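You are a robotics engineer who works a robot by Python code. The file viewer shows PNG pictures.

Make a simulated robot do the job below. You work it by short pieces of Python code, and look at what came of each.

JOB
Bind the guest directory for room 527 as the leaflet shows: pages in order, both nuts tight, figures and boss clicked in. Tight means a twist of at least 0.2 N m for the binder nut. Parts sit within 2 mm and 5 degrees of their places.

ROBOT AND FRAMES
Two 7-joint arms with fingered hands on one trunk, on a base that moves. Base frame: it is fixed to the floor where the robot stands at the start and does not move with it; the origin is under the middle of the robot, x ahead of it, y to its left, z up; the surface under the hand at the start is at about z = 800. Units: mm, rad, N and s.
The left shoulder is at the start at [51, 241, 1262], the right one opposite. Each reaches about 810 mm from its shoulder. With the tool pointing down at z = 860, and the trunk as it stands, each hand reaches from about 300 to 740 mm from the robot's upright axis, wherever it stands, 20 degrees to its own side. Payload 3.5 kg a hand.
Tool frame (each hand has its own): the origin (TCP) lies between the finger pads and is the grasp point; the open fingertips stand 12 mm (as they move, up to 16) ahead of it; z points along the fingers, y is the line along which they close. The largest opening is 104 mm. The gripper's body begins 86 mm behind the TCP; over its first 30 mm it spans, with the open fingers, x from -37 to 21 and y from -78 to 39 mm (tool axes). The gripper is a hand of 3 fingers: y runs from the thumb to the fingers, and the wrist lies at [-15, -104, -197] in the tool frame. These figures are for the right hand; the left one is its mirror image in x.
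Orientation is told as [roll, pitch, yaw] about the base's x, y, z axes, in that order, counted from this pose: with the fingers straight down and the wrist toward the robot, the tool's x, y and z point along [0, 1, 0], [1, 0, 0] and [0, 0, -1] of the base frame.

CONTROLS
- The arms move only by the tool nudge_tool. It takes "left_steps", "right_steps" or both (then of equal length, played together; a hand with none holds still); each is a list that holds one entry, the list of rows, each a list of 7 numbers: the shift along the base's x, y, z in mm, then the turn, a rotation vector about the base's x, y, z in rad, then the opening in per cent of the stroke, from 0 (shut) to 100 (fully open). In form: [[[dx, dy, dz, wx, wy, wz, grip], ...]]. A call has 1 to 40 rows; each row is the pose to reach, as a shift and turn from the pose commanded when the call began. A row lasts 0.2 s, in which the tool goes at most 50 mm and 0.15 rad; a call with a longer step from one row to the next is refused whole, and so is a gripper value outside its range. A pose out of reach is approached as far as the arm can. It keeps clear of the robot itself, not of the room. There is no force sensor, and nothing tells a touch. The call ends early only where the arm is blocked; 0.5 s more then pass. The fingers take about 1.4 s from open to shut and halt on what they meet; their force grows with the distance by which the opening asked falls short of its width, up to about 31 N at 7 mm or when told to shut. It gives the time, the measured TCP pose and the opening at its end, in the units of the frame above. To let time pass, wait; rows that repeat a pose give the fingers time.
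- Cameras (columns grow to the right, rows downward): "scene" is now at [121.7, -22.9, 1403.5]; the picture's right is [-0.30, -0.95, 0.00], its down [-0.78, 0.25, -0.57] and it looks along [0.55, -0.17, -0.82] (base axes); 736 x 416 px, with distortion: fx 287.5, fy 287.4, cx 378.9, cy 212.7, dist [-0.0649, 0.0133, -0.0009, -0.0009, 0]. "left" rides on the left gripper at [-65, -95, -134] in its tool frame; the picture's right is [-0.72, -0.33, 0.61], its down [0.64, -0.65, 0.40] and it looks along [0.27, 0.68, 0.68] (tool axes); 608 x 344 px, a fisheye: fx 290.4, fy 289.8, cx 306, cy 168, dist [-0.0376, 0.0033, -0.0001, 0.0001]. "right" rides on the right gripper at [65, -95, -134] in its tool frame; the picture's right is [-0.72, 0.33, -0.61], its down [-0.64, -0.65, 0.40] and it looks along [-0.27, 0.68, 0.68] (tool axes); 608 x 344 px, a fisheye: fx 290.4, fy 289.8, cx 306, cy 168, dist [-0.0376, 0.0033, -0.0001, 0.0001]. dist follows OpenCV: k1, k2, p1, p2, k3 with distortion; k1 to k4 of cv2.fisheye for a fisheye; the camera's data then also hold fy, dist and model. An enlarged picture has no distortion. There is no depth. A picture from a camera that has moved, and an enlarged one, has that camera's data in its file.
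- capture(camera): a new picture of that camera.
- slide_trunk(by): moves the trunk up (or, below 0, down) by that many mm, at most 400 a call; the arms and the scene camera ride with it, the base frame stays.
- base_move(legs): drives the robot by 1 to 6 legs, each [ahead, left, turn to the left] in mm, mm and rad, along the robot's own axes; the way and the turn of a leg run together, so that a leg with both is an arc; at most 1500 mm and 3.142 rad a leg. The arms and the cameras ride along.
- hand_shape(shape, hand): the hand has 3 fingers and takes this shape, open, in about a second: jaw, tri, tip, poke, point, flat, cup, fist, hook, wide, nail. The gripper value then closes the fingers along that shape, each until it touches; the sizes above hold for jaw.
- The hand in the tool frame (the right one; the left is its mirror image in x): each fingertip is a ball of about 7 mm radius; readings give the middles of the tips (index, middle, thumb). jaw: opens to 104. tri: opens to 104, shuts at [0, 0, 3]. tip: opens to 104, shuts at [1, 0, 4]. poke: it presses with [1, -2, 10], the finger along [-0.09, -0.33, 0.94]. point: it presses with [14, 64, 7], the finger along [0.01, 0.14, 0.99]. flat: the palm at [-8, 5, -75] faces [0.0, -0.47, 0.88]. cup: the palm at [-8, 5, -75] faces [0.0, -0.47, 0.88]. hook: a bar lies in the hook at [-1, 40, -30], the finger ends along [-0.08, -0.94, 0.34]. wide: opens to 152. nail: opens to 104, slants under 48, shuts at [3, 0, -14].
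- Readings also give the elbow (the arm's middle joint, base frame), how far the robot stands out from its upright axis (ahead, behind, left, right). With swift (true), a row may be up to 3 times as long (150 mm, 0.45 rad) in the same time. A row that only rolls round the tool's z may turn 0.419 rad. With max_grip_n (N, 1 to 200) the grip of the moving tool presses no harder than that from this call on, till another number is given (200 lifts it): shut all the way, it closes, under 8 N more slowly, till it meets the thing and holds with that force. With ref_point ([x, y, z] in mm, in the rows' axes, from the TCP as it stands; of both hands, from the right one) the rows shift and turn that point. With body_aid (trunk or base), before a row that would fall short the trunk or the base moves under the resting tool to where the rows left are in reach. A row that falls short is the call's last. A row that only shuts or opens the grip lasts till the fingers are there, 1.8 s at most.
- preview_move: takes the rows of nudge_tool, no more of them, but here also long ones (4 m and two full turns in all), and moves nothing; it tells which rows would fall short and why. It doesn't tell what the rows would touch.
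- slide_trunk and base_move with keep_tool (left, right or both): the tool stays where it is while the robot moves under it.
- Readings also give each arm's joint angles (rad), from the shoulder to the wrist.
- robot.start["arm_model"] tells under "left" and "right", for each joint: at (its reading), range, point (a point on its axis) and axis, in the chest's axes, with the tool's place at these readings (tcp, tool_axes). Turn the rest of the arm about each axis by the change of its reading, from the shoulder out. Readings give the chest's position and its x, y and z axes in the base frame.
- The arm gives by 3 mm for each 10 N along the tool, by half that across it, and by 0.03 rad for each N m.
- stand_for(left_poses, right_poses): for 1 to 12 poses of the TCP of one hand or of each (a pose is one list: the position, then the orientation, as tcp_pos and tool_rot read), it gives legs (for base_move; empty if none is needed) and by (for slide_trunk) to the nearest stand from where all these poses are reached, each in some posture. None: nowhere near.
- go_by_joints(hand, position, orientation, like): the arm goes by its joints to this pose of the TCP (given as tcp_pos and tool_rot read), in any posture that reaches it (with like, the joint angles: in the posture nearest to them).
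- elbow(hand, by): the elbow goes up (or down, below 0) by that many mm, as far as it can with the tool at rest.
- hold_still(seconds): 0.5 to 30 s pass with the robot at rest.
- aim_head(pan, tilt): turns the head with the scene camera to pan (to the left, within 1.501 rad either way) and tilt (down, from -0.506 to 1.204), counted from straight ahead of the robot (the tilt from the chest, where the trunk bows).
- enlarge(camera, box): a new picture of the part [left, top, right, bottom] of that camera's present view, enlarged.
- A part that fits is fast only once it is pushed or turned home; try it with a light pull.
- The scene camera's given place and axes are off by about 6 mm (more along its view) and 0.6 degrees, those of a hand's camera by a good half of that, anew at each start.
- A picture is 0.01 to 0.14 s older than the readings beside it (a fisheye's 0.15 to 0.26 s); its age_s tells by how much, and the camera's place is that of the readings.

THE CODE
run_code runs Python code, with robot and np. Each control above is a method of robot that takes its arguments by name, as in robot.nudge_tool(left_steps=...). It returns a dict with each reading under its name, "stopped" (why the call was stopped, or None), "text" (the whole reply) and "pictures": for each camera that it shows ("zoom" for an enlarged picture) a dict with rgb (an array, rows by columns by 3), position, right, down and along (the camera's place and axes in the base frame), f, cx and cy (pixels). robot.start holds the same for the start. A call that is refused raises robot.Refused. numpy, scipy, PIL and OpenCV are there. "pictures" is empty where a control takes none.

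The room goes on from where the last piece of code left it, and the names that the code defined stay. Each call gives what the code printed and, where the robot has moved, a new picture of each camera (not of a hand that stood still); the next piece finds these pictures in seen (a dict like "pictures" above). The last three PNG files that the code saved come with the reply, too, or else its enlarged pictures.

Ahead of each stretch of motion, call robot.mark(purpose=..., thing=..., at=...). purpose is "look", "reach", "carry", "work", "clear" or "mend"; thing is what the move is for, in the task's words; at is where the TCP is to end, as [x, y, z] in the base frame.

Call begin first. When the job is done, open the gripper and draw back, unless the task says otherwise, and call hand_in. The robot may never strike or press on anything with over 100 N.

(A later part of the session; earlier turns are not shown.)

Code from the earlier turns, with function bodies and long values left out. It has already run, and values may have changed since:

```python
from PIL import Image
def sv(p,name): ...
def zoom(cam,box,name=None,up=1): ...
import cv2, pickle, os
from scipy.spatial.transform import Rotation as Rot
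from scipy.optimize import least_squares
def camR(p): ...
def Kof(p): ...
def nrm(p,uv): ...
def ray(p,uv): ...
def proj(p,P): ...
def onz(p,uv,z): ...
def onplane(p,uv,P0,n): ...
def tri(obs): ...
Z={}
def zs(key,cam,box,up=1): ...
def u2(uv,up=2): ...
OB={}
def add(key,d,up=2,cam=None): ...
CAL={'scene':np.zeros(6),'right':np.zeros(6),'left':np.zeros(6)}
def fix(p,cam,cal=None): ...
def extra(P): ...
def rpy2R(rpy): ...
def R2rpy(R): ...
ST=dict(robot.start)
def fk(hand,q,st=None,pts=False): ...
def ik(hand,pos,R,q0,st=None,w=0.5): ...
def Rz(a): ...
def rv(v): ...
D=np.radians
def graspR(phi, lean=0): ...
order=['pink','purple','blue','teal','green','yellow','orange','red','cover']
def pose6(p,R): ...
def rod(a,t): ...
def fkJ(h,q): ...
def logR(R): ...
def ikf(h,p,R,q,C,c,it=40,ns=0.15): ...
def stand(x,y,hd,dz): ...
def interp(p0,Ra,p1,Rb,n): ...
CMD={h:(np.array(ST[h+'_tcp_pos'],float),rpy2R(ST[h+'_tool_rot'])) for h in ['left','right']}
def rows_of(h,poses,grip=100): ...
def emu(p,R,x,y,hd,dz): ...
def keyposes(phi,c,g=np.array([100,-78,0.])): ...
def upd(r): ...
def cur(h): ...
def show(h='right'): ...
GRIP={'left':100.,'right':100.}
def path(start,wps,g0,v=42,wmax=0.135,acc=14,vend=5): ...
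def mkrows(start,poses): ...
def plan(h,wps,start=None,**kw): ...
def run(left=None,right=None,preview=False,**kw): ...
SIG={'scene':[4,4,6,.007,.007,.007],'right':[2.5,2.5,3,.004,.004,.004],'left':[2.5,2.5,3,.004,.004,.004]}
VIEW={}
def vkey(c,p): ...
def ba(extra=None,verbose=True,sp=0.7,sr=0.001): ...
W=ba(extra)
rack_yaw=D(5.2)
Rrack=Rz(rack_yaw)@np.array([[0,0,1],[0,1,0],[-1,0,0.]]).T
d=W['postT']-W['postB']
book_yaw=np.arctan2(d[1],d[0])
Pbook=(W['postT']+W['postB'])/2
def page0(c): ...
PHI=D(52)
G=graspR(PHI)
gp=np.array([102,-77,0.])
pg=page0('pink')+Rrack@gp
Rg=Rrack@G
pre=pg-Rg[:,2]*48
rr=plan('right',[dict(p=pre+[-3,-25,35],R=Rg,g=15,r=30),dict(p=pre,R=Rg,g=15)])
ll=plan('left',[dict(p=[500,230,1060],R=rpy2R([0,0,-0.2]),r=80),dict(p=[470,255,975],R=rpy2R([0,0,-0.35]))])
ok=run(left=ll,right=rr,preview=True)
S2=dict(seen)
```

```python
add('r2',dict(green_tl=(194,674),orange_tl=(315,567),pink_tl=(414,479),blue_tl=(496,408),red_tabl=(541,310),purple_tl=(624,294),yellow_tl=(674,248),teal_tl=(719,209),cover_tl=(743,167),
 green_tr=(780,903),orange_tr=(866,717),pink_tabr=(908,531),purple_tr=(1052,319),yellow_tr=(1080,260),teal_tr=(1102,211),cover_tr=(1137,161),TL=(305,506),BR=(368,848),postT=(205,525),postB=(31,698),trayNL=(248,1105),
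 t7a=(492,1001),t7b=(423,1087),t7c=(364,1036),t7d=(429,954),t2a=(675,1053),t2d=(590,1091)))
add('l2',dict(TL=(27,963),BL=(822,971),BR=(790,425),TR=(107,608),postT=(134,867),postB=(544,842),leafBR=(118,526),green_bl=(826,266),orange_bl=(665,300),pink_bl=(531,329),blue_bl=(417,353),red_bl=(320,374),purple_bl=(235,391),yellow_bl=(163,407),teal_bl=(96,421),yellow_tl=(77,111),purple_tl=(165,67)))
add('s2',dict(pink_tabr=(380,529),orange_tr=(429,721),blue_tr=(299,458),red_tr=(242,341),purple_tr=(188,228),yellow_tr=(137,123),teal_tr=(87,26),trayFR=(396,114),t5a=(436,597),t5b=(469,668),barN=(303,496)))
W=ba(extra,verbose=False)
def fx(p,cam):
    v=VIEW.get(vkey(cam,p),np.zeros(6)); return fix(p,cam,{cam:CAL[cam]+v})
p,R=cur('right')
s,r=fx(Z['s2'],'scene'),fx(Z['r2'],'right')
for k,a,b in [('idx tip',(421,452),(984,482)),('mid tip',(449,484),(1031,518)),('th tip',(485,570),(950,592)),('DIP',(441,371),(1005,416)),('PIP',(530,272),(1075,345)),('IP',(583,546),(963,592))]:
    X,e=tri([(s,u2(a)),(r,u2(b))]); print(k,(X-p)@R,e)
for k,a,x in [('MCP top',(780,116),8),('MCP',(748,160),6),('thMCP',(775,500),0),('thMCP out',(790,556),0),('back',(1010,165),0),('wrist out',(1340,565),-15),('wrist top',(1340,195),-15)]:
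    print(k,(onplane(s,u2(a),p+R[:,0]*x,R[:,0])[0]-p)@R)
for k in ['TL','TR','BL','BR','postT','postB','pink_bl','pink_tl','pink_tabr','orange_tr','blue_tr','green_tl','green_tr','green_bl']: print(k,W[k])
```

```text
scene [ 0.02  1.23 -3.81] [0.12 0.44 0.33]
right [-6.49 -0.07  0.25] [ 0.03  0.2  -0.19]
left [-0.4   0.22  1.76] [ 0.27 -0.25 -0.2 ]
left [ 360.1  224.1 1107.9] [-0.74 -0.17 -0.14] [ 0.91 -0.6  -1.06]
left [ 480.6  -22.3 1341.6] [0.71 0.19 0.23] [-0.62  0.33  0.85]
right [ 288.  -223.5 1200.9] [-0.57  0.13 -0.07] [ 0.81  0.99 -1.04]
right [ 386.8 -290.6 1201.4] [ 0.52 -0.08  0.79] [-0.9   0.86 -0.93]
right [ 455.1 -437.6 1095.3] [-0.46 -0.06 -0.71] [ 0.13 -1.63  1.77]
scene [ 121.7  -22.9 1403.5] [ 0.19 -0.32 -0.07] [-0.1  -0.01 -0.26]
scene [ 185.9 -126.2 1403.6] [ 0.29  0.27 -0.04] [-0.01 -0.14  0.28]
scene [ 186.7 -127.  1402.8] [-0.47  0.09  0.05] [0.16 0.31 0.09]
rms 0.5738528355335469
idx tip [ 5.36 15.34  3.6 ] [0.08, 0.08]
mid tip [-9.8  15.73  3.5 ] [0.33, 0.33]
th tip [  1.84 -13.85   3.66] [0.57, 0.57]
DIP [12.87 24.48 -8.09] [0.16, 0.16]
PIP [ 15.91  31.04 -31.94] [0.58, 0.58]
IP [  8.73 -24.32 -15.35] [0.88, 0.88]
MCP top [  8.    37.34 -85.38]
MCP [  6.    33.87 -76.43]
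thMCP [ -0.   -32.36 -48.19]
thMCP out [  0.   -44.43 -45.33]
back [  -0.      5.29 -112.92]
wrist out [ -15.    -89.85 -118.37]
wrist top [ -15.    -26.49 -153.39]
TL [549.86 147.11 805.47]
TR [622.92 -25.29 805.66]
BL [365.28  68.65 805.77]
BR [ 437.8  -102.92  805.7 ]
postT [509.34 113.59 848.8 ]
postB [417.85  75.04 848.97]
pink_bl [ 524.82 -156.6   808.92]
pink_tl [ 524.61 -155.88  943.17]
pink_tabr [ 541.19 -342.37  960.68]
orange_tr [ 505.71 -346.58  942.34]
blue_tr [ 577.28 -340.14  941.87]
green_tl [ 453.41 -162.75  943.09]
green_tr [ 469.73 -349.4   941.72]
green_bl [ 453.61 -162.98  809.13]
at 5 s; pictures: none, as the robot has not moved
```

```python
FT={}
def addtips(tag,h,obs):
    p,R=cur(h); T=np.array(ST[h+'_fingertips'])
    for i,lst in obs.items():
        k=f'{tag}_{i}'; FT[k]=p+R@T[i]
        for key,uv in lst: add(key,{k:uv})
addtips('f2','right',{0:[('s2',(421,452)),('r2',(984,482))],1:[('s2',(449,484)),('r2',(1031,518))]})
def extra(P):
    r=[]
    zb=np.mean([P[k][2] for k in ['TL','TR','BL','BR']])
    r+=[(P[k][2]-zb)/0.3 for k in ['TL','TR','BL','BR','baseT','baseB']]
    bl=[P[k][2] for k in P if k.endswith('_bl')]; r+=list((np.array(bl)-np.mean(bl))/0.5)
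    r+=list((P['postT']-P['baseT'])[:2]/.3)+list((P['postB']-P['baseB'])[:2]/.3)
    for k in FT: r+=list((P[k]-FT[k])/1.0)
    return r
W=ba(extra,verbose=False)
for k in ['TL','TR','BL','BR','postT','postB','pink_bl','pink_tl','pink_tabr','orange_tr','blue_tr','green_tl','green_tr','green_bl','cover_tl','cover_tr']: print(k,W[k])
RAW={}
def raw(cam):
    k=(cam,ST['time'])
    if k not in RAW: RAW[k]=robot.capture(camera=cam)['pictures'][cam]
    return RAW[k]
def zoomP(cam,P,pad=2):
    uv=proj(fx(raw(cam),cam),P); H,Wd=raw(cam)['rgb'].shape[:2]
    lo=np.floor(uv.min(0)-pad); hi=np.ceil(uv.max(0)+pad); lo=np.clip(lo,0,[Wd-12,H-12]); hi=np.clip(np.maximum(hi,lo+12),0,[Wd,H])
    return fx(zoom(cam,[lo[0],lo[1],hi[0],hi[1]]),cam)
def ortho(cam,O,ex,ey,xr,yr,s=10,z=None):
    """picture right = ex, picture up = ey"""
    xs=np.arange(xr[0],xr[1],1/s)+.5/s; ys=np.arange(yr[1],yr[0],-1/s)-.5/s
    if z is None: z=zoomP(cam,[O+ex*a+ey*b for a in (xr[0],np.mean(xr),xr[1]) for b in (yr[0],np.mean(yr),yr[1])])
    P=O+xs[None,:,None]*ex+ys[:,None,None]*ey
    uv=proj(z,P.reshape(-1,3)).reshape(len(ys),len(xs),2).astype(np.float32)
    return cv2.remap(z['rgb'],uv[...,0],uv[...,1],cv2.INTER_CUBIC)
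def deco(im,xr,yr,s,step=5,gain=None,label=None,circles=(),lines=()):
    im=im.astype(float)
    if gain is None: gain=min(230/max(np.percentile(im,99),1),5)
    im=np.clip(im*gain,0,255).astype(np.uint8).copy()
    X=lambda x:(x-xr[0])*s-.5; Y=lambda y:(yr[1]-y)*s-.5
    for x in np.arange(np.ceil(xr[0]/step)*step,xr[1],step):
        for y in np.arange(np.ceil(yr[0]/step)*step,yr[1]+1e-6,step): cv2.circle(im,(int(round(X(x))),int(round(Y(y)))),1,(0,255,255),-1)
        cv2.putText(im,f'{x:g}',(int(X(x))-8,im.shape[0]-4),0,0.4,(255,255,0),1)
    for y in np.arange(np.ceil(yr[0]/step)*step,yr[1],step): cv2.putText(im,f'{y:g}',(2,int(Y(y))+4),0,0.4,(255,255,0),1)
    for c in circles: cv2.circle(im,(int(X(c[0])*16),int(Y(c[1])*16)),int(c[2]*s*16),c[3] if len(c)>3 else (0,255,0),1,cv2.LINE_AA,4)
    for L in lines: cv2.polylines(im,[np.array([[X(a)*16,Y(b)*16] for a,b in L]).astype(np.int32)],True,(0,255,0),1,cv2.LINE_AA,4)
    if label: cv2.putText(im,label,(30,16),0,0.55,(255,255,255),1)
    return im
def save(ims,name,cols=None):
    cols=cols or len(ims); h=max(i.shape[0] for i in ims); w=max(i.shape[1] for i in ims); rows=-(-len(ims)//cols)
    out=np.zeros((rows*(h+4),cols*(w+4),3),np.uint8)
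    for k,i in enumerate(ims): out[(k//cols)*(h+4):,(k%cols)*(w+4):][:i.shape[0],:i.shape[1]]=i
    Image.fromarray(out).save(name)
d=W['green_tl']-W['green_tr']; ey=np.array([0,0,1.]); ex=-d/np.linalg.norm(d)
save([deco(ortho('scene',W['green_bl'],ex,ey,(-10,200),(-10,160),6),(-10,200),(-10,160),6,10)],'a.png')
save([deco(ortho('scene',W['green_bl'],ex,ey,(x0-12,x0+12),(-2,22),25),(x0-12,x0+12),(-2,22),25,2) for x0 in (44,144)],'b.png')
```

```text
scene [ 0.25  1.92 -4.09] [0.11 0.43 0.34]
right [-6.84  0.65 -0.08] [ 0.03  0.2  -0.17]
left [0.04 0.66 1.4 ] [ 0.26 -0.24 -0.18]
left [ 360.1  224.1 1107.9] [-0.69 -0.19 -0.18] [ 0.93 -0.55 -1.07]
left [ 480.6  -22.3 1341.6] [0.69 0.24 0.25] [-0.65  0.29  0.87]
right [ 288.  -223.5 1200.9] [-0.61  0.13 -0.07] [ 0.77  0.94 -1.09]
right [ 386.8 -290.6 1201.4] [ 0.37 -0.16  0.78] [-0.9   0.8  -0.93]
right [ 455.1 -437.6 1095.3] [-0.3   0.09 -0.71] [ 0.17 -1.53  1.83]
scene [ 121.7  -22.9 1403.5] [ 0.25 -0.32 -0.08] [-0.1   0.04 -0.26]
scene [ 185.9 -126.2 1403.6] [ 0.26  0.29 -0.05] [-0.01 -0.17  0.3 ]
scene [ 186.7 -127.  1402.8] [-0.51  0.08  0.07] [0.14 0.29 0.08]
rms 0.5707391165483569
TL [549.09 147.2  805.15]
TR [622.13 -25.25 805.32]
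BL [364.46  68.74 805.45]
BR [ 436.97 -102.87  805.36]
postT [508.56 113.67 848.49]
postB [417.05  75.12 848.66]
pink_bl [ 524.   -156.58  808.55]
pink_tl [ 523.81 -155.9   942.81]
pink_tabr [ 540.38 -342.43  960.29]
orange_tr [ 504.88 -346.62  941.95]
blue_tr [ 576.47 -340.19  941.47]
green_tl [ 452.6  -162.76  942.74]
green_tr [ 468.89 -349.44  941.33]
green_bl [ 452.77 -162.95  808.76]
cover_tl [ 735.64 -130.17  947.08]
cover_tr [ 754.02 -331.28  945.74]
at 5 s; pictures: a.png, b.png
```

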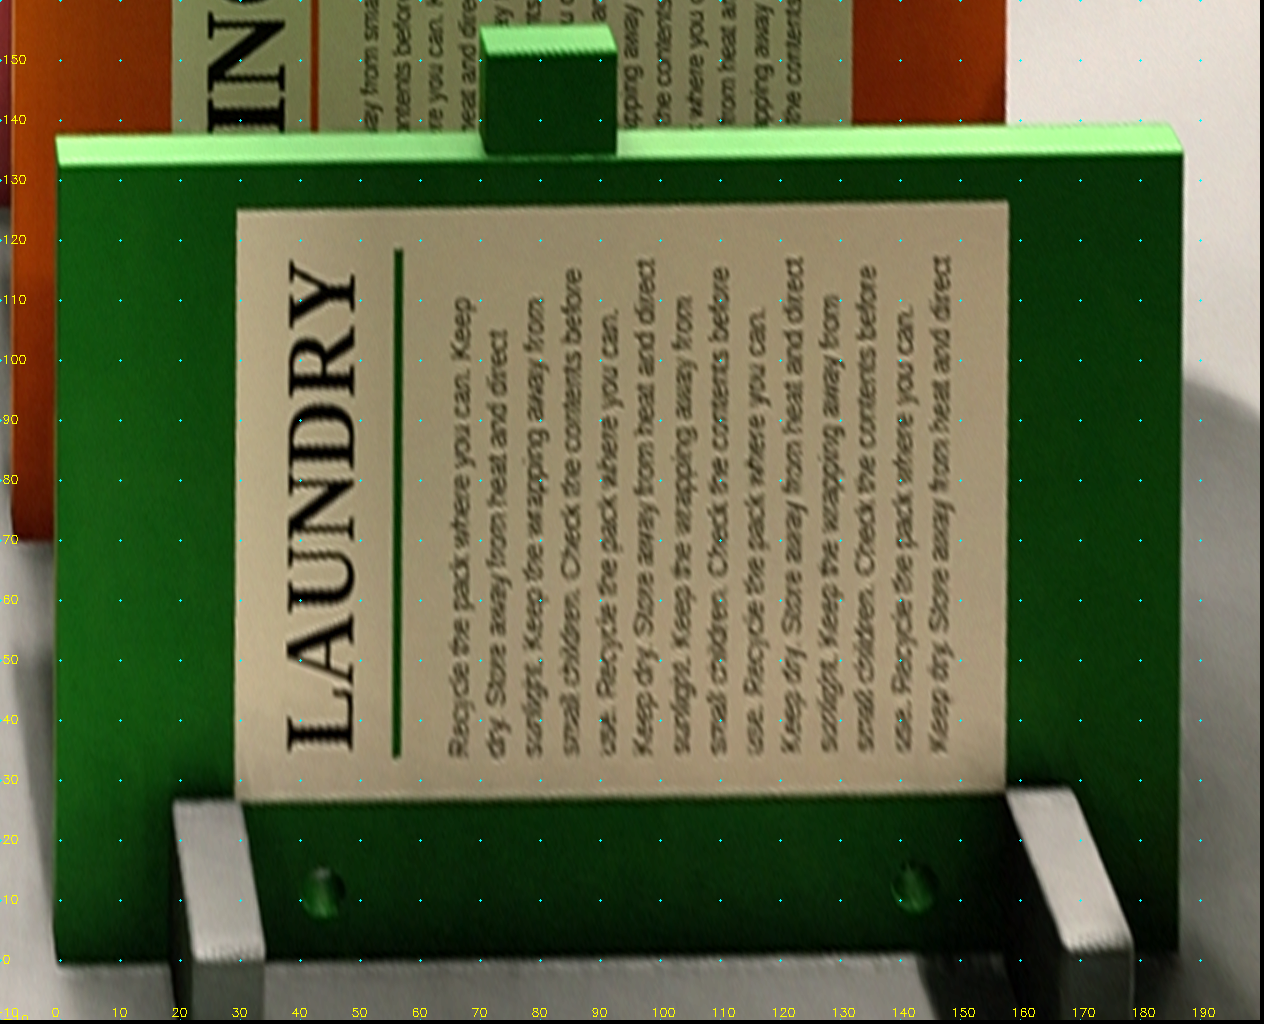

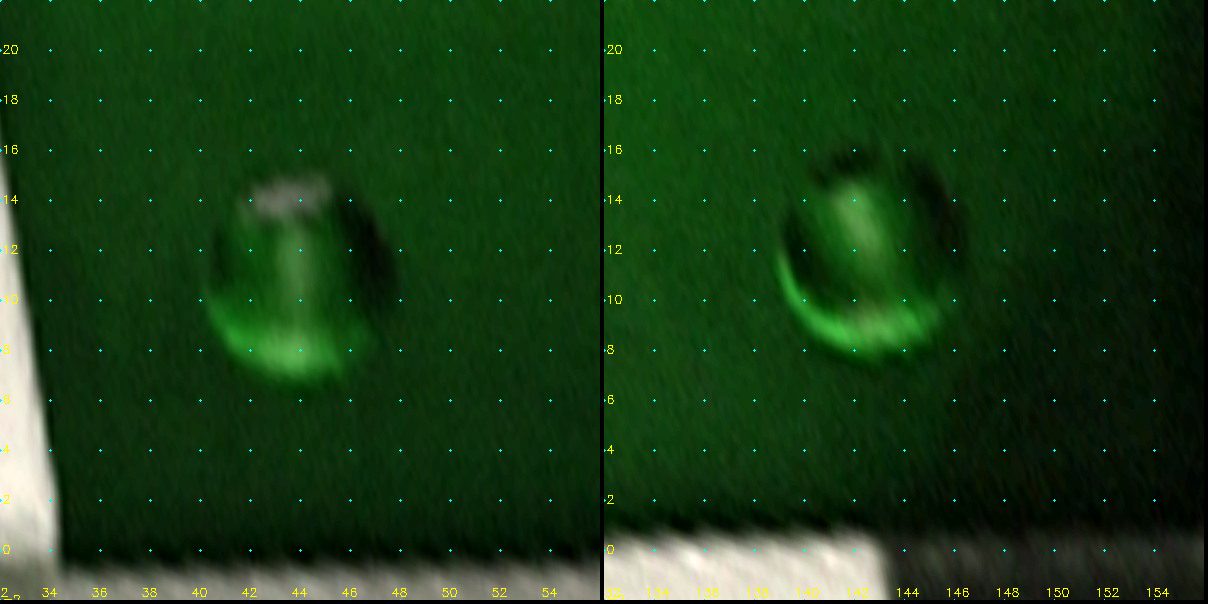

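```python
rack_yaw=D(5.05); Rrack=Rz(rack_yaw)@np.array([[0,0,1],[0,1,0],[-1,0,0.]]).T
d=W['postT']-W['postB']; book_yaw=np.arctan2(d[1],d[0]); Rbook=Rz(book_yaw)@np.array([[0,-1,0],[1,0,0],[0,0,1.]]).T; Pbook=(W['postT']+W['postB'])/2
def page0(c):
    bl=W[c+'_bl'].copy(); half=93.6 if c!='cover' else 100.5
    return bl+Rrack@np.array([11.5,-half,-1.5])
for c in order:
    o=page0(c); print(c,o,[(k,(W[k]-o)@Rrack) for k in W if k.startswith(c+'_t')])
gp=np.array([107.0,-78.6,0.]); pg=page0('pink')+Rrack@gp; Rg=Rrack@G; print(pg,(pg-cur('right')[0])@Rg)
robot.mark(purpose='reach',thing='pink page',at=list(map(float,pg)))
rr=plan('right',[dict(p=pg-Rg[:,2]*28,R=Rg,g=10,r=10),dict(p=pg,R=Rg,g=10,v=14)])
rr.append(rr[-1][:6]+[0])
run(right=rr); print(ST['right_fingertips'])
zs('a','scene',[420,150,500,215],1.5)
zs('b','right',[240,150,360,270],1.5)
```

```text
pink [ 533.73 -249.68  820.05] [('pink_tl', array([122.77,  94.3 ,   1.63])), ('pink_tabr', array([140.24, -92.97,   1.55]))]
purple [ 640.81 -239.75  820.26] [('purple_tl', array([121.95,  93.67,   1.76])), ('purple_tr', array([121.37, -94.06,   1.81]))]
blue [ 569.52 -246.57  820.09] [('blue_tl', array([122.43,  94.05,   1.84])), ('blue_tr', array([121.38, -93.87,   1.32]))]
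teal [ 712.06 -233.55  820.23] [('teal_tl', array([122.79,  93.85,   2.18])), ('teal_tr', array([121.72, -94.01,   1.76]))]
green [ 462.51 -256.05  820.26] [('green_tl', array([122.48,  93.81,   1.65])), ('green_tr', array([121.07, -93.59,   1.86]))]
yellow [ 675.59 -236.65  820.21] [('yellow_tl', array([122.46,  93.69,   1.08])), ('yellow_tr', array([121.78, -94.44,   0.87]))]
orange [ 498.38 -252.9   820.33] [('orange_tl', array([122.57,  94.18,   1.84])), ('orange_tr', array([121.62, -93.93,   1.78]))]
red [ 605.13 -243.37  820.09] [('red_tabl', array([140.34,  93.58,   2.05])), ('red_tr', array([121.8 , -93.53,   1.85]))]
cover [ 747.49 -230.19  820.09] [('cover_tl', array([127.  , 100.68,   3.  ])), ('cover_tr', array([ 125.65, -101.27,    2.4 ]))]
[ 540.65 -327.98  927.05] [-6.37  1.21 48.95]
right t 6.9 tcp [540.9, -329.6, 929.1] rot [0.912, 0.001, 0.084] w 0.1 q [-0.007, 0.326, 0.431, 1.843, 1.236, -1.272, 0.126] elb [179.7, -461.3, 978.1] chest [93.9, -123.2, 1263.9] stopped None
[[6.6, 6.3, 3.0], [-10.8, 6.0, 4.4], [-0.7, -6.6, 1.6]]
a (416, 736, 3) 1813.1 -149.9 400.7 [ 0.57 -0.06 -0.82]
b (608, 608, 3) 1378.6 335.4 87.9 [ 0.65  0.43 -0.63]
at 7 s; pictures: scene, right, a.png, b.png
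```

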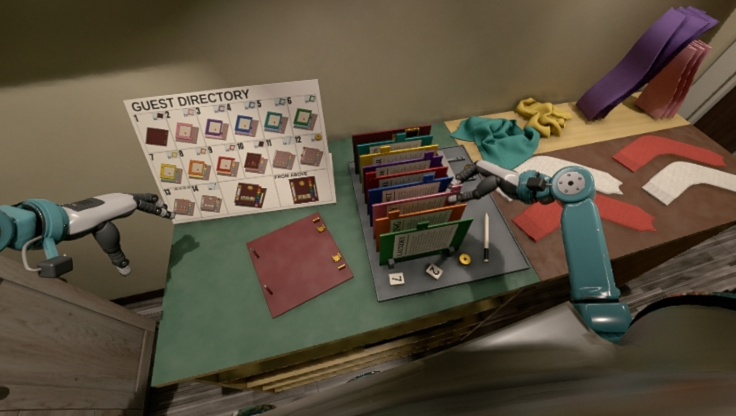

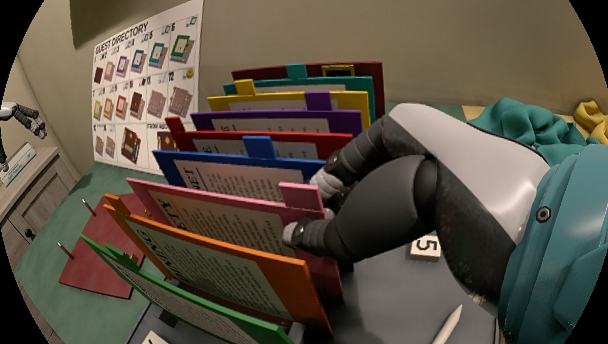

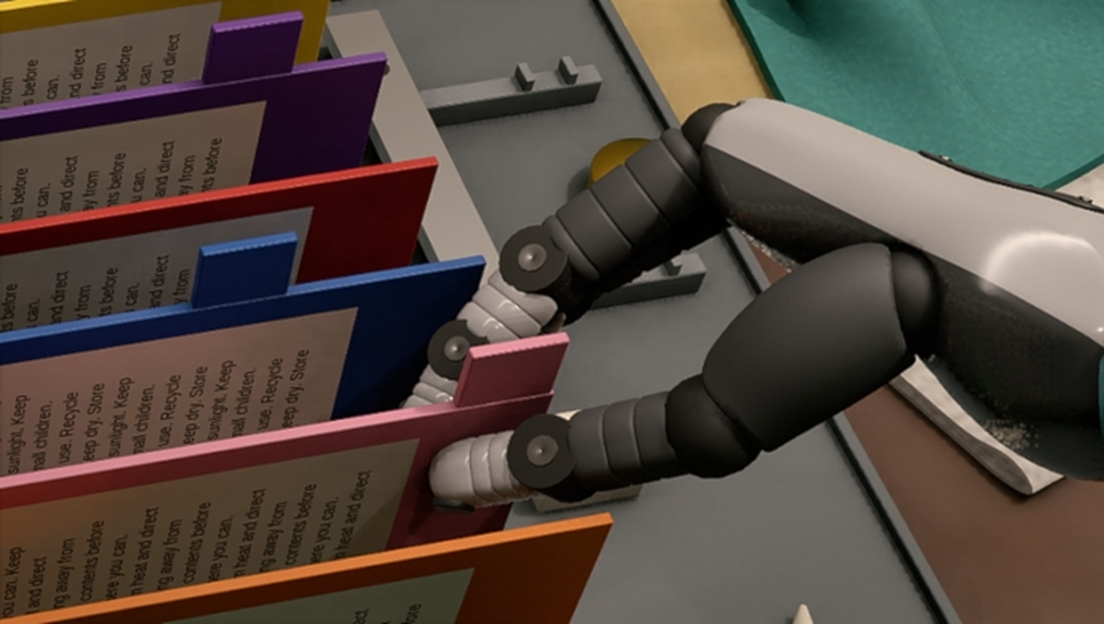

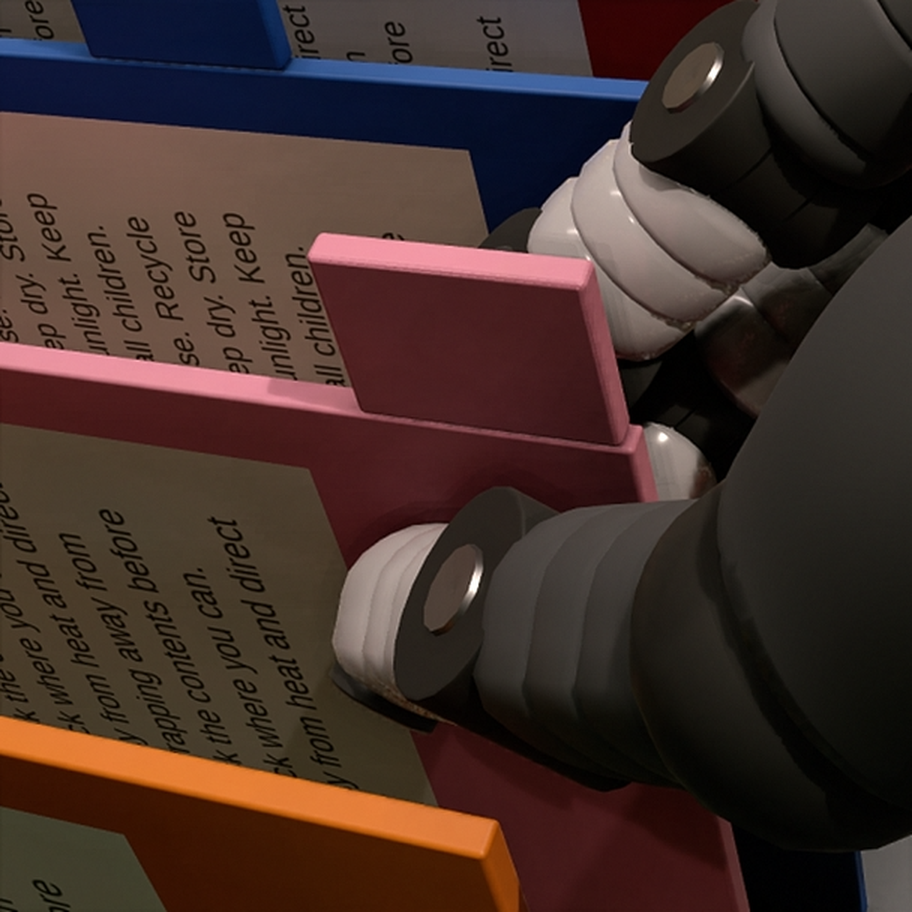

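```python
CMD['right']=(pg.copy(),Rg.copy()); CMD['left']=(np.array([470,255,975.]),rpy2R([0,0,-0.35]))
LOG=[]
def plan(h,wps,start=None,**kw):
    s=start or CMD[h]; return mkrows(CMD[h],path(s,wps,kw.pop('g0',GRIP[h]),**kw))
def rowpose(h,row): return CMD[h][0]+np.array(row[:3]),rv(row[3:6])@CMD[h][1]
def show(h='right'):
    p,R=cur(h); e=p-CMD[h][0]; w=logR(R@CMD[h][1].T)*1000; LOG.append((h,p,e,w))
    print(h,'t',ST['time'],'tcp',p,'err',e,'mrad',w.round(0),'w',ST[h+'_grip_width'],'q',np.array(ST[h+'_joint angles']),'elb',ST[h+'_elbow'],'chestz',ST['chest position'][2],'stop',ST['stopped'])
def run(left=None,right=None,preview=False,**kw):
    a={}; n=max(len(x) for x in (left,right) if x)
    for h,x in (('left',left),('right',right)):
        if x: a[h+'_steps']=[list(x)+[x[-1]]*(n-len(x))]
    if preview:
        r=robot.preview_move(**a); print(n,'rows;',r['text'].split('\n')[0][:400]); return 'every row is in reach' in r['text']
    r=upd(robot.nudge_tool(**a,**kw))
    for h,x in (('left',left),('right',right)):
        if x:
            GRIP[h]=x[-1][6]; CMD[h]=rowpose(h,x[-1]) if not r['stopped'] else cur(h); show(h)
    if r['stopped']: print(r['text'])
    return r
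# page in tool: (origin, axes)
def inv(T): return (-T[1].T@T[0],T[1].T)
def mul(A,B): return (A[0]+A[1]@B[0],A[1]@B[1])
HOLD=inv((gp,G))
PAGEPTS=np.array([[u,v,0] for u in np.linspace(-12,122,8) for v in np.linspace(-101,101,11)]+[[140,v,0] for v in np.linspace(-94,94,9)])
HANDPTS=[([0,-15,-15],9),([0,-28,-48],13),([6,18,-8],8),([-11,18,-8],8),([6,27,-32],9),([-11,27,-32],9),([6,32,-76],11),([-14,32,-76],11),([-8,-10,-100],25),([-15,-58,-136],38),([-15,-104,-197],50),([68,-100,-142],27)]
nleaf=np.cross(np.array([626.3,337.9,812])-[645.6,-72.2,812],W['leafTR']-W['leafBR']); nleaf/=np.linalg.norm(nleaf); nleaf*=-np.sign(nleaf[0])
def rackdist(P,pages):
    d=np.full(len(P),1e3)
    for c in pages:
        X=(P-page0(c))@Rrack; hv=101 if c=='cover' else 94
        q=np.maximum(np.abs(X-[57.5 if c=='cover' else 55,0,0])-[69 if c=='cover' else 67,hv,2],0); d=np.minimum(d,np.linalg.norm(q,axis=1))
        if c!='cover':
            vc=-82.3+23.5*order.index(c); q=np.maximum(np.abs(X-[131,vc,0])-[9,11.5,2],0); d=np.minimum(d,np.linalg.norm(q,axis=1))
    return d
def clear(rows,pages,held=True):
    out=[];prev=CMD['right']
    for row in rows:
        T1=rowpose('right',row); m=[]
        for T in interp(*prev,*T1,3):
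            H=np.array([T[0]+T[1]@np.array(a) for a,_ in HANDPTS]); rr_=np.array([b for _,b in HANDPTS])
            Pp=mul(T,HOLD); P=Pp[0]+PAGEPTS@Pp[1].T
            m.append([rackdist(P,pages).min() if held else 99,(rackdist(H,pages)-rr_).min(),((P-W['leafBR'])@nleaf+np.maximum(0,-72-P[:,1])*5).min() if held else 99,(H[:,2]-rr_).min()-802])
        out.append(np.min(m,axis=0)); prev=T1
    return np.array(out).T.round(0)
TILT=D(4)
def bookT(h,tilt=None,d=(0,0)):
    return (Pbook+[0,0,h]+Rbook[:,0]*d[0]+Rbook[:,1]*d[1],Rbook@rv([0,-(TILT if tilt is None else tilt),0]))
def toolfor(Tp): return mul(Tp,inv(HOLD))
def carry(hend):
    p,R=CMD['right']; pe,Re=toolfor(bookT(hend)); top=p+[0,0,168]
    mid=np.array([min(p[0],500)*0.3+500*0.7-15,-95,1030.])
    return plan('right',[dict(p=p+[0,0,26],R=R,v=12,r=5),dict(p=top,R=R,r=22),dict(p=mid,R=Re,r=60),dict(p=pe+[6,0,75],R=Re,r=40),dict(p=pe,R=Re,v=25)])
rr=carry(30); print(clear(rr,order[1:])); run(right=rr,preview=True); print(toolfor(bookT(30))[0])
```

```text
[[ 33.  33.  33.  33.  33.  33.  33.  26.  21.  16.   9.  14.  27.  32.  45.  64.  79.  84.  86.  85.  84.  82.  86.  92.  94.  94.]
 [  7.   8.  10.  28.  60.  93. 119. 113. 107. 102.  98.  93.  84.  74.  65.  56.  49.  46.  44.  41.  30.  32.  50.  59.  46.  37.]
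 [497. 502. 509. 520. 537. 557. 474. 363. 255. 202. 201. 198. 190. 177. 164. 151. 139. 127. 116. 106. 103. 103.  98.  88.  79.  74.]
 [117. 127. 141. 164. 199. 239. 269. 268. 261. 255. 248. 242. 236. 228. 221. 213. 205. 199. 194. 184. 160. 132. 103.  78.  55.  44.]]
26 rows; every row is in reach
[431.81 -34.49 886.04]
at 7 s; pictures: scene
```

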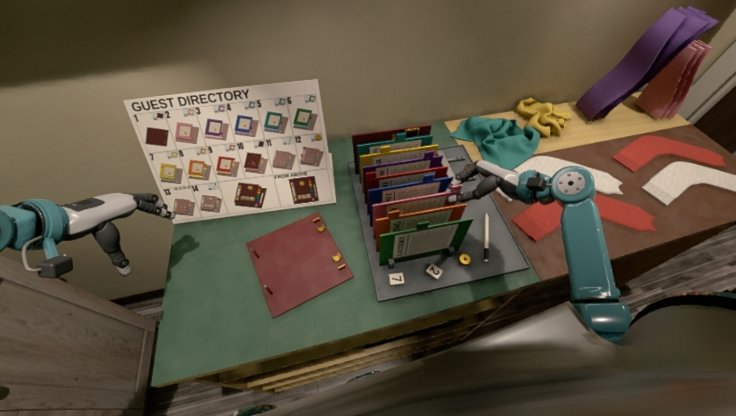

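```python
FIXED={'scene':fx(S2['scene'],'scene'),'left':fx(S2['left'],'left')}
def pose_of(cam):
    return FIXED[cam] if cam in FIXED else fx(raw(cam),cam)
def zoomB(cam,box):
    z=zoom(cam,box); F=pose_of(cam)
    for k in ['position','right','down','along']: z[k]=F[k]
    return z
def boxP(cam,P,pad=2):
    F=pose_of(cam); uv=proj(F,P); H,Wd=F['rgb'].shape[:2]
    lo=np.floor(uv.min(0)-pad); hi=np.ceil(uv.max(0)+pad); lo=np.clip(lo,0,[Wd-12,H-12]); hi=np.clip(np.maximum(hi,lo+12),0,[Wd,H]); return [lo[0],lo[1],hi[0],hi[1]]
def zoomP(cam,P,pad=2): return zoomB(cam,boxP(cam,P,pad))
U,V,N=Rbook.T
ims=[]
for cam in ['scene','left']:
    for k in ['postT','postB']:
        ims.append(deco(ortho(cam,W[k],U,V,(-8,8),(-8,8),30),(-8,8),(-8,8),30,2,label=cam+' '+k,circles=[(0,0,2)]))
save(ims,'a.png',2)
O=Pbook.copy(); O[2]=805.3
save([deco(ortho(cam,O,U,V,(-30,190),(-115,115),3.3),(-30,190),(-115,115),3.3,20,gain=1.6) for cam in ['scene','left']],'b.png')
for k in ['TL','TR','BL','BR']: print(k,(W[k]-O)@Rbook)
```

```text
TL [-15.17 100.02  -0.15]
TR [172.11 100.37   0.02]
BL [ -14.54 -100.59    0.15]
BR [ 171.76 -100.4     0.06]
at 7 s; pictures: a.png, b.png
```

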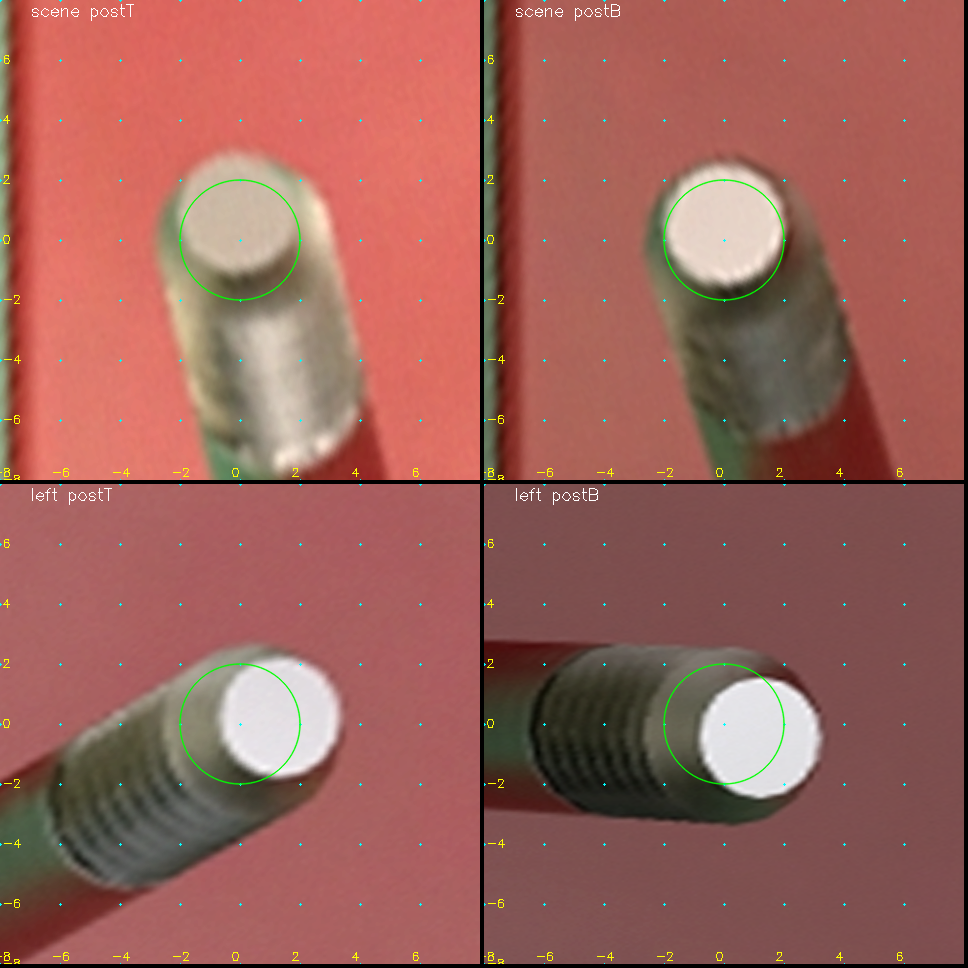

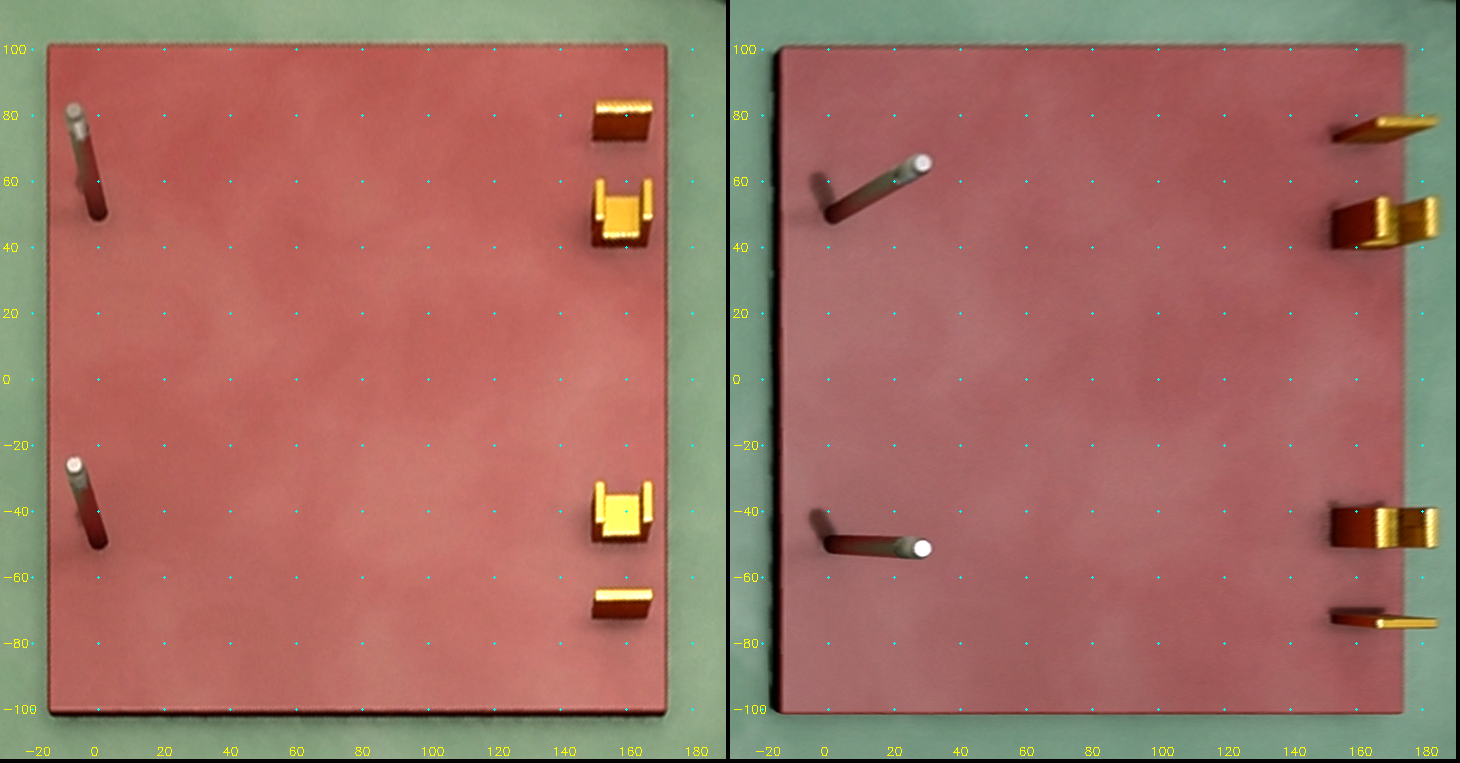

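```python
from scipy.ndimage import gaussian_filter1d, map_coordinates
def samp(z,P):
    sh=P.shape[:-1]; uv=proj(z,P.reshape(-1,3)); im=z['rgb'].astype(np.float32); H,Wd=im.shape[:2]
    out=np.stack([map_coordinates(im[...,c],[uv[:,1],uv[:,0]],order=1,mode='nearest') for c in range(3)],-1)
    ok=(uv[:,0]>1)&(uv[:,0]<Wd-2)&(uv[:,1]>1)&(uv[:,1]<H-2)
    return out.reshape(sh+(3,)),ok.reshape(sh)
def edge(z,A,B,nv,w,n=24,feat=None,sign=0,sig=0.35,thr=0):
    """search along nv from the segment AB; returns points and strengths"""
    ts=np.arange(-w,w+1e-6,0.1); ss=np.linspace(0,1,n); e=(B-A)/np.linalg.norm(B-A); al=np.linspace(-1,1,5)
    P=A+ss[:,None,None,None]*(B-A)+ts[None,:,None,None]*nv+al[None,None,:,None]*e
    I,ok=samp(z,P); I=I.mean(2); ok=ok.all((1,2))
    if feat is not None: I=feat(I)[...,None]
    g=gaussian_filter1d(I,sig/0.1,axis=1,order=1,mode='nearest')
    m=np.linalg.norm(g,axis=2) if sign==0 else g[...,0]*sign
    out=[];st=[]
    for i in range(n):
        j=np.argmax(m[i])
        if not ok[i] or j<2 or j>len(ts)-3 or m[i,j]<=thr: continue
        a,b,c=m[i,j-1:j+2]; t=ts[j]+0.1*0.5*(a-c)/(a-2*b+c-1e-12); out.append(A+ss[i]*(B-A)+t*nv); st.append(b)
    return np.array(out).reshape(-1,3),np.array(st)
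def movecam(F,dT):
    q=dict(F); q['position']=dT[0]+dT[1]@np.array(F['position'])
    for k in ['right','down','along']: q[k]=dT[1]@np.array(F[k])
    return q
HP=49.9; POST={'T':Pbook+V*HP,'B':Pbook-V*HP}
meas={'scene':{'T':(-0.05,0.85),'B':(0.0,0.55)},'left':{'T':(1.3,0.25),'B':(1.25,-0.45)}}
for cam in meas:
    F=FIXED[cam]; uv={k:proj(F,W['post'+k]+U*m[0]+V*m[1]) for k,m in meas[cam].items()}
    def f(x):
        q=fix(F,cam,{cam:x}); return np.r_[np.concatenate([(onz(q,uv[k],Pbook[2])[0]-POST[k])[:2]/0.03 for k in uv]),x[:3]/1.5,x[3:]/0.002]
    s=least_squares(f,np.zeros(6),x_scale=[1,1,1,.002,.002,.002]); print(cam,s.x[:3],s.x[3:]*1000); FIXED[cam]=fix(F,cam,{cam:s.x})
REF=dict(FIXED); ZB=805.3; OBK=np.array([Pbook[0],Pbook[1],ZB])
redness=lambda I:(I[...,0]-I[...,1])/(I[...,0]+I[...,1]+8)*100
BED=[((-15,-95),(-15,95),(-1,0)),((-10,100.4),(140,100.4),(0,1)),((-10,-100.4),(70,-100.4),(0,-1)),((172,-30),(172,30),(1,0))]
def backedges(cam):
    z=zoomP(cam,[OBK+U*a+V*b for a in(-20,177) for b in(-105,0,105)]); out=[]
    for a,b,n in BED:
        nv=U*n[0]+V*n[1]; P,st=edge(z,OBK+U*a[0]+V*a[1],OBK+U*b[0]+V*b[1],nv,4.0,n=30,feat=redness,sign=-1,thr=0.6,sig=0.5)
        out.append((P-OBK)@Rbook)
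    return out
BREF={}
for cam in FIXED:
    E=backedges(cam); BREF[cam]=[]
    for X,(a,b,n) in zip(E,BED):
        i=0 if n[0] else 1; c=np.polyfit(X[:,1-i],X[:,i],1); BREF[cam].append(c); print(cam,len(X),c[0]*1000,c[1],np.std(np.polyval(c,X[:,1-i])-X[:,i]))
def register(verbose=True):
    for cam in FIXED:
        for it in range(2):
            E=backedges(cam)
            def f(x):
                r=[]
                for X,(a,b,n),c in zip(E,BED,BREF[cam]):
                    i=0 if n[0] else 1; Y=X[:,:2]+x[:2]+x[2]/100*np.c_[-X[:,1],X[:,0]]; r.append(Y[:,i]-np.polyval(c,Y[:,1-i]))
                return np.concatenate(r)
            s=least_squares(f,np.zeros(3),loss='cauchy',f_scale=0.15); x=s.x; Q=Rz(x[2]/100)
            FIXED[cam]=movecam(FIXED[cam],(OBK+U*x[0]+V*x[1]-Q@OBK,Q))
            if np.abs(x).max()<0.7: break
        Q=camR(FIXED[cam])@camR(REF[cam]).T; t=FIXED[cam]['position']+Q@(OBK-REF[cam]['position'])-OBK
        if verbose: print('reg',cam,(t@Rbook)[:2],'mrad',round(logR(Q)[2]*1000,1),'inl',(np.abs(s.fun)<0.3).sum(),'/',len(s.fun))
register()
def carry(hend):
    p,R=CMD['right']; pe,Re=toolfor(bookT(hend)); top=p+[0,0,182]
    mid=np.array([485,-90,1045.])
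    return plan('right',[dict(p=p+[0,0,26],R=R,v=12,r=5),dict(p=top,R=R,r=25),dict(p=mid,R=Re,r=60),dict(p=pe+[6,0,75],R=Re,r=40),dict(p=pe,R=Re,v=25)])
rr=carry(30); print(clear(rr,order[1:]).min(1))
if run(right=rr,preview=True):
    robot.mark(purpose='carry',thing='pink page',at=list(map(float,toolfor(bookT(-6))[0]))); run(right=rr); print(ST['right_fingertips'])
```

```text
scene [ 1.11  0.48 -1.96] [ 0.35 -0.04  0.35]
left [-0.14  0.95  0.14] [-0.07 -0.19  0.66]
scene 30 -0.8307181483037666 -15.670793035365636 0.029682257905828978
scene 30 -1.0744764789634573 101.04603814821976 0.04066126999350117
scene 30 -0.24430839578844749 -102.99603402643594 0.028639489424616853
scene 30 -0.74404621585581 172.82485951948448 0.02113403429447879
left 30 -0.31606873971541444 -17.55234051161406 0.06716317149019037
left 30 0.776644565027382 101.15227430473176 0.04085881505500619
left 30 0.5282913829056042 -101.24864568281998 0.013316908116183945
left 30 -0.5099895746936425 172.54921390590877 0.05497016238288762
reg scene [-0. -0.] mrad -0.1 inl 120 / 120
reg left [0.01 0.  ] mrad -0.1 inl 120 / 120
[21.  7. 74. 44.]
26 rows; every row is in reach
right t 12.6 tcp [432.5 -36.2 888.5] err [ 0.69 -1.71  2.46] mrad [-4.  2. -7.] w 0.0 q [-0.18  0.07 -0.51  2.06  0.23 -0.97  2.68] elb [106.3, -369.0, 962.9] chestz 1264.2 stop None
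[[7.3, 5.0, 3.1], [-5.8, 5.1, 2.8], [0.7, -7.0, 2.7]]
at 13 s; pictures: scene, right, 084_zoom.png, 085_zoom.png, 086_zoom.png
```

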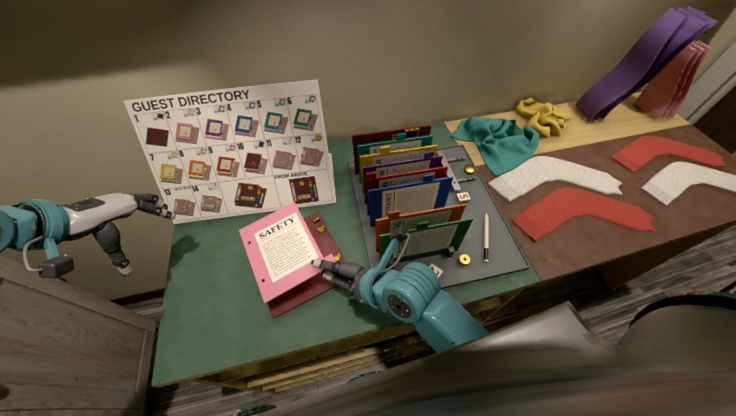

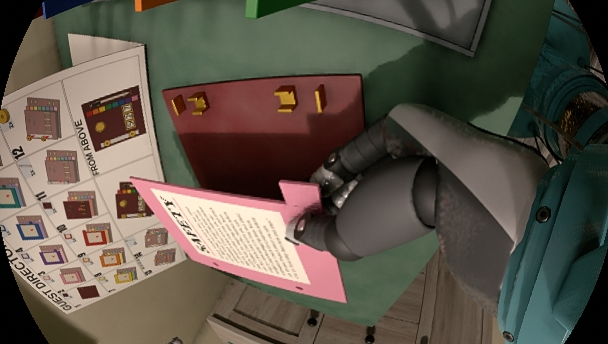

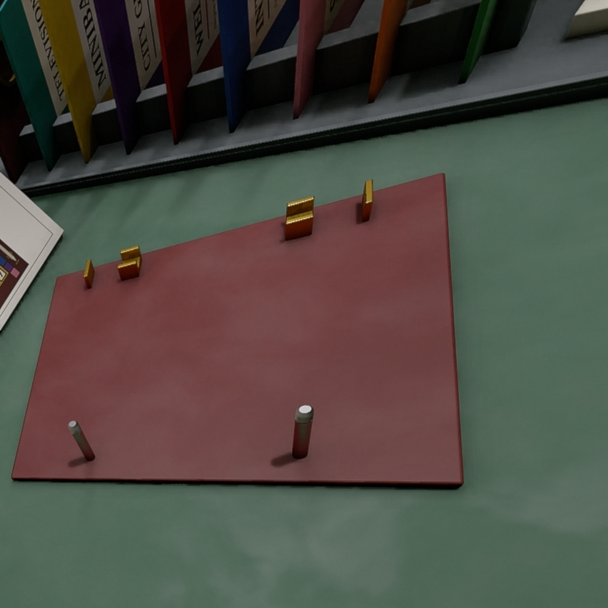

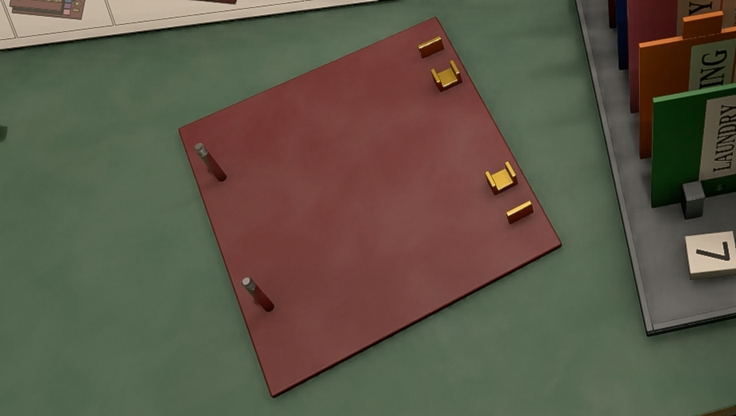

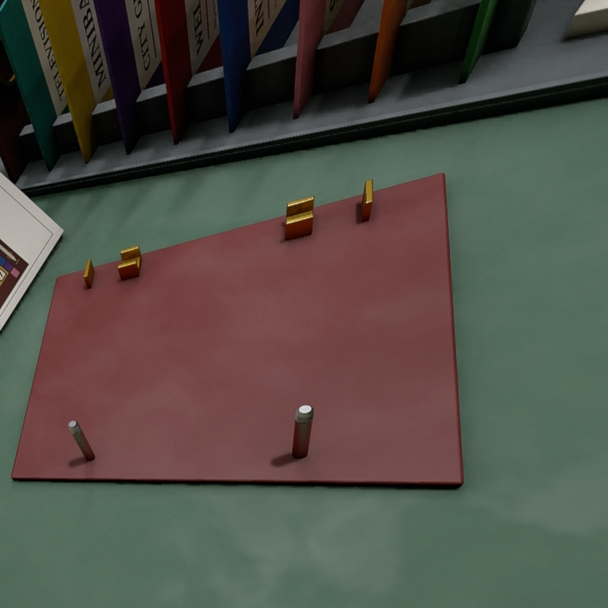

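```python
PAN=(15.7,113.7,64.0)
def pageviews(Tp,cams=('scene','left','right')):
    return {c:zoomP(c,[Tp[0]+Tp[1]@[a,b,1.5] for a in(-20,60,140) for b in(-105,0,105)]) for c in cams}
def showpage(Tp,zz,name='a.png',s=2.6,cover=False):
    xr,yr=(-30,155),(-115,115); O=Tp[0]+Tp[1][:,2]*1.5
    L=[[(PAN[0],-PAN[2]),(PAN[1],-PAN[2]),(PAN[1],PAN[2]),(PAN[0],PAN[2])]]
    save([deco(ortho(c,O,Tp[1][:,0],Tp[1][:,1],xr,yr,s,z),xr,yr,s,20,gain=1.2,label=c,circles=[(0,HP,3.8),(0,-HP,3.8)],lines=L) for c,z in zz.items()],name)
register()
Tp=mul(cur('right'),HOLD); zz=pageviews(Tp); showpage(Tp,zz)
```

```text
reg scene [0.08 0.09] mrad -0.6 inl 62 / 68
reg left [-0.1   0.01] mrad 1.7 inl 54 / 57
at 13 s; pictures: a.png
```

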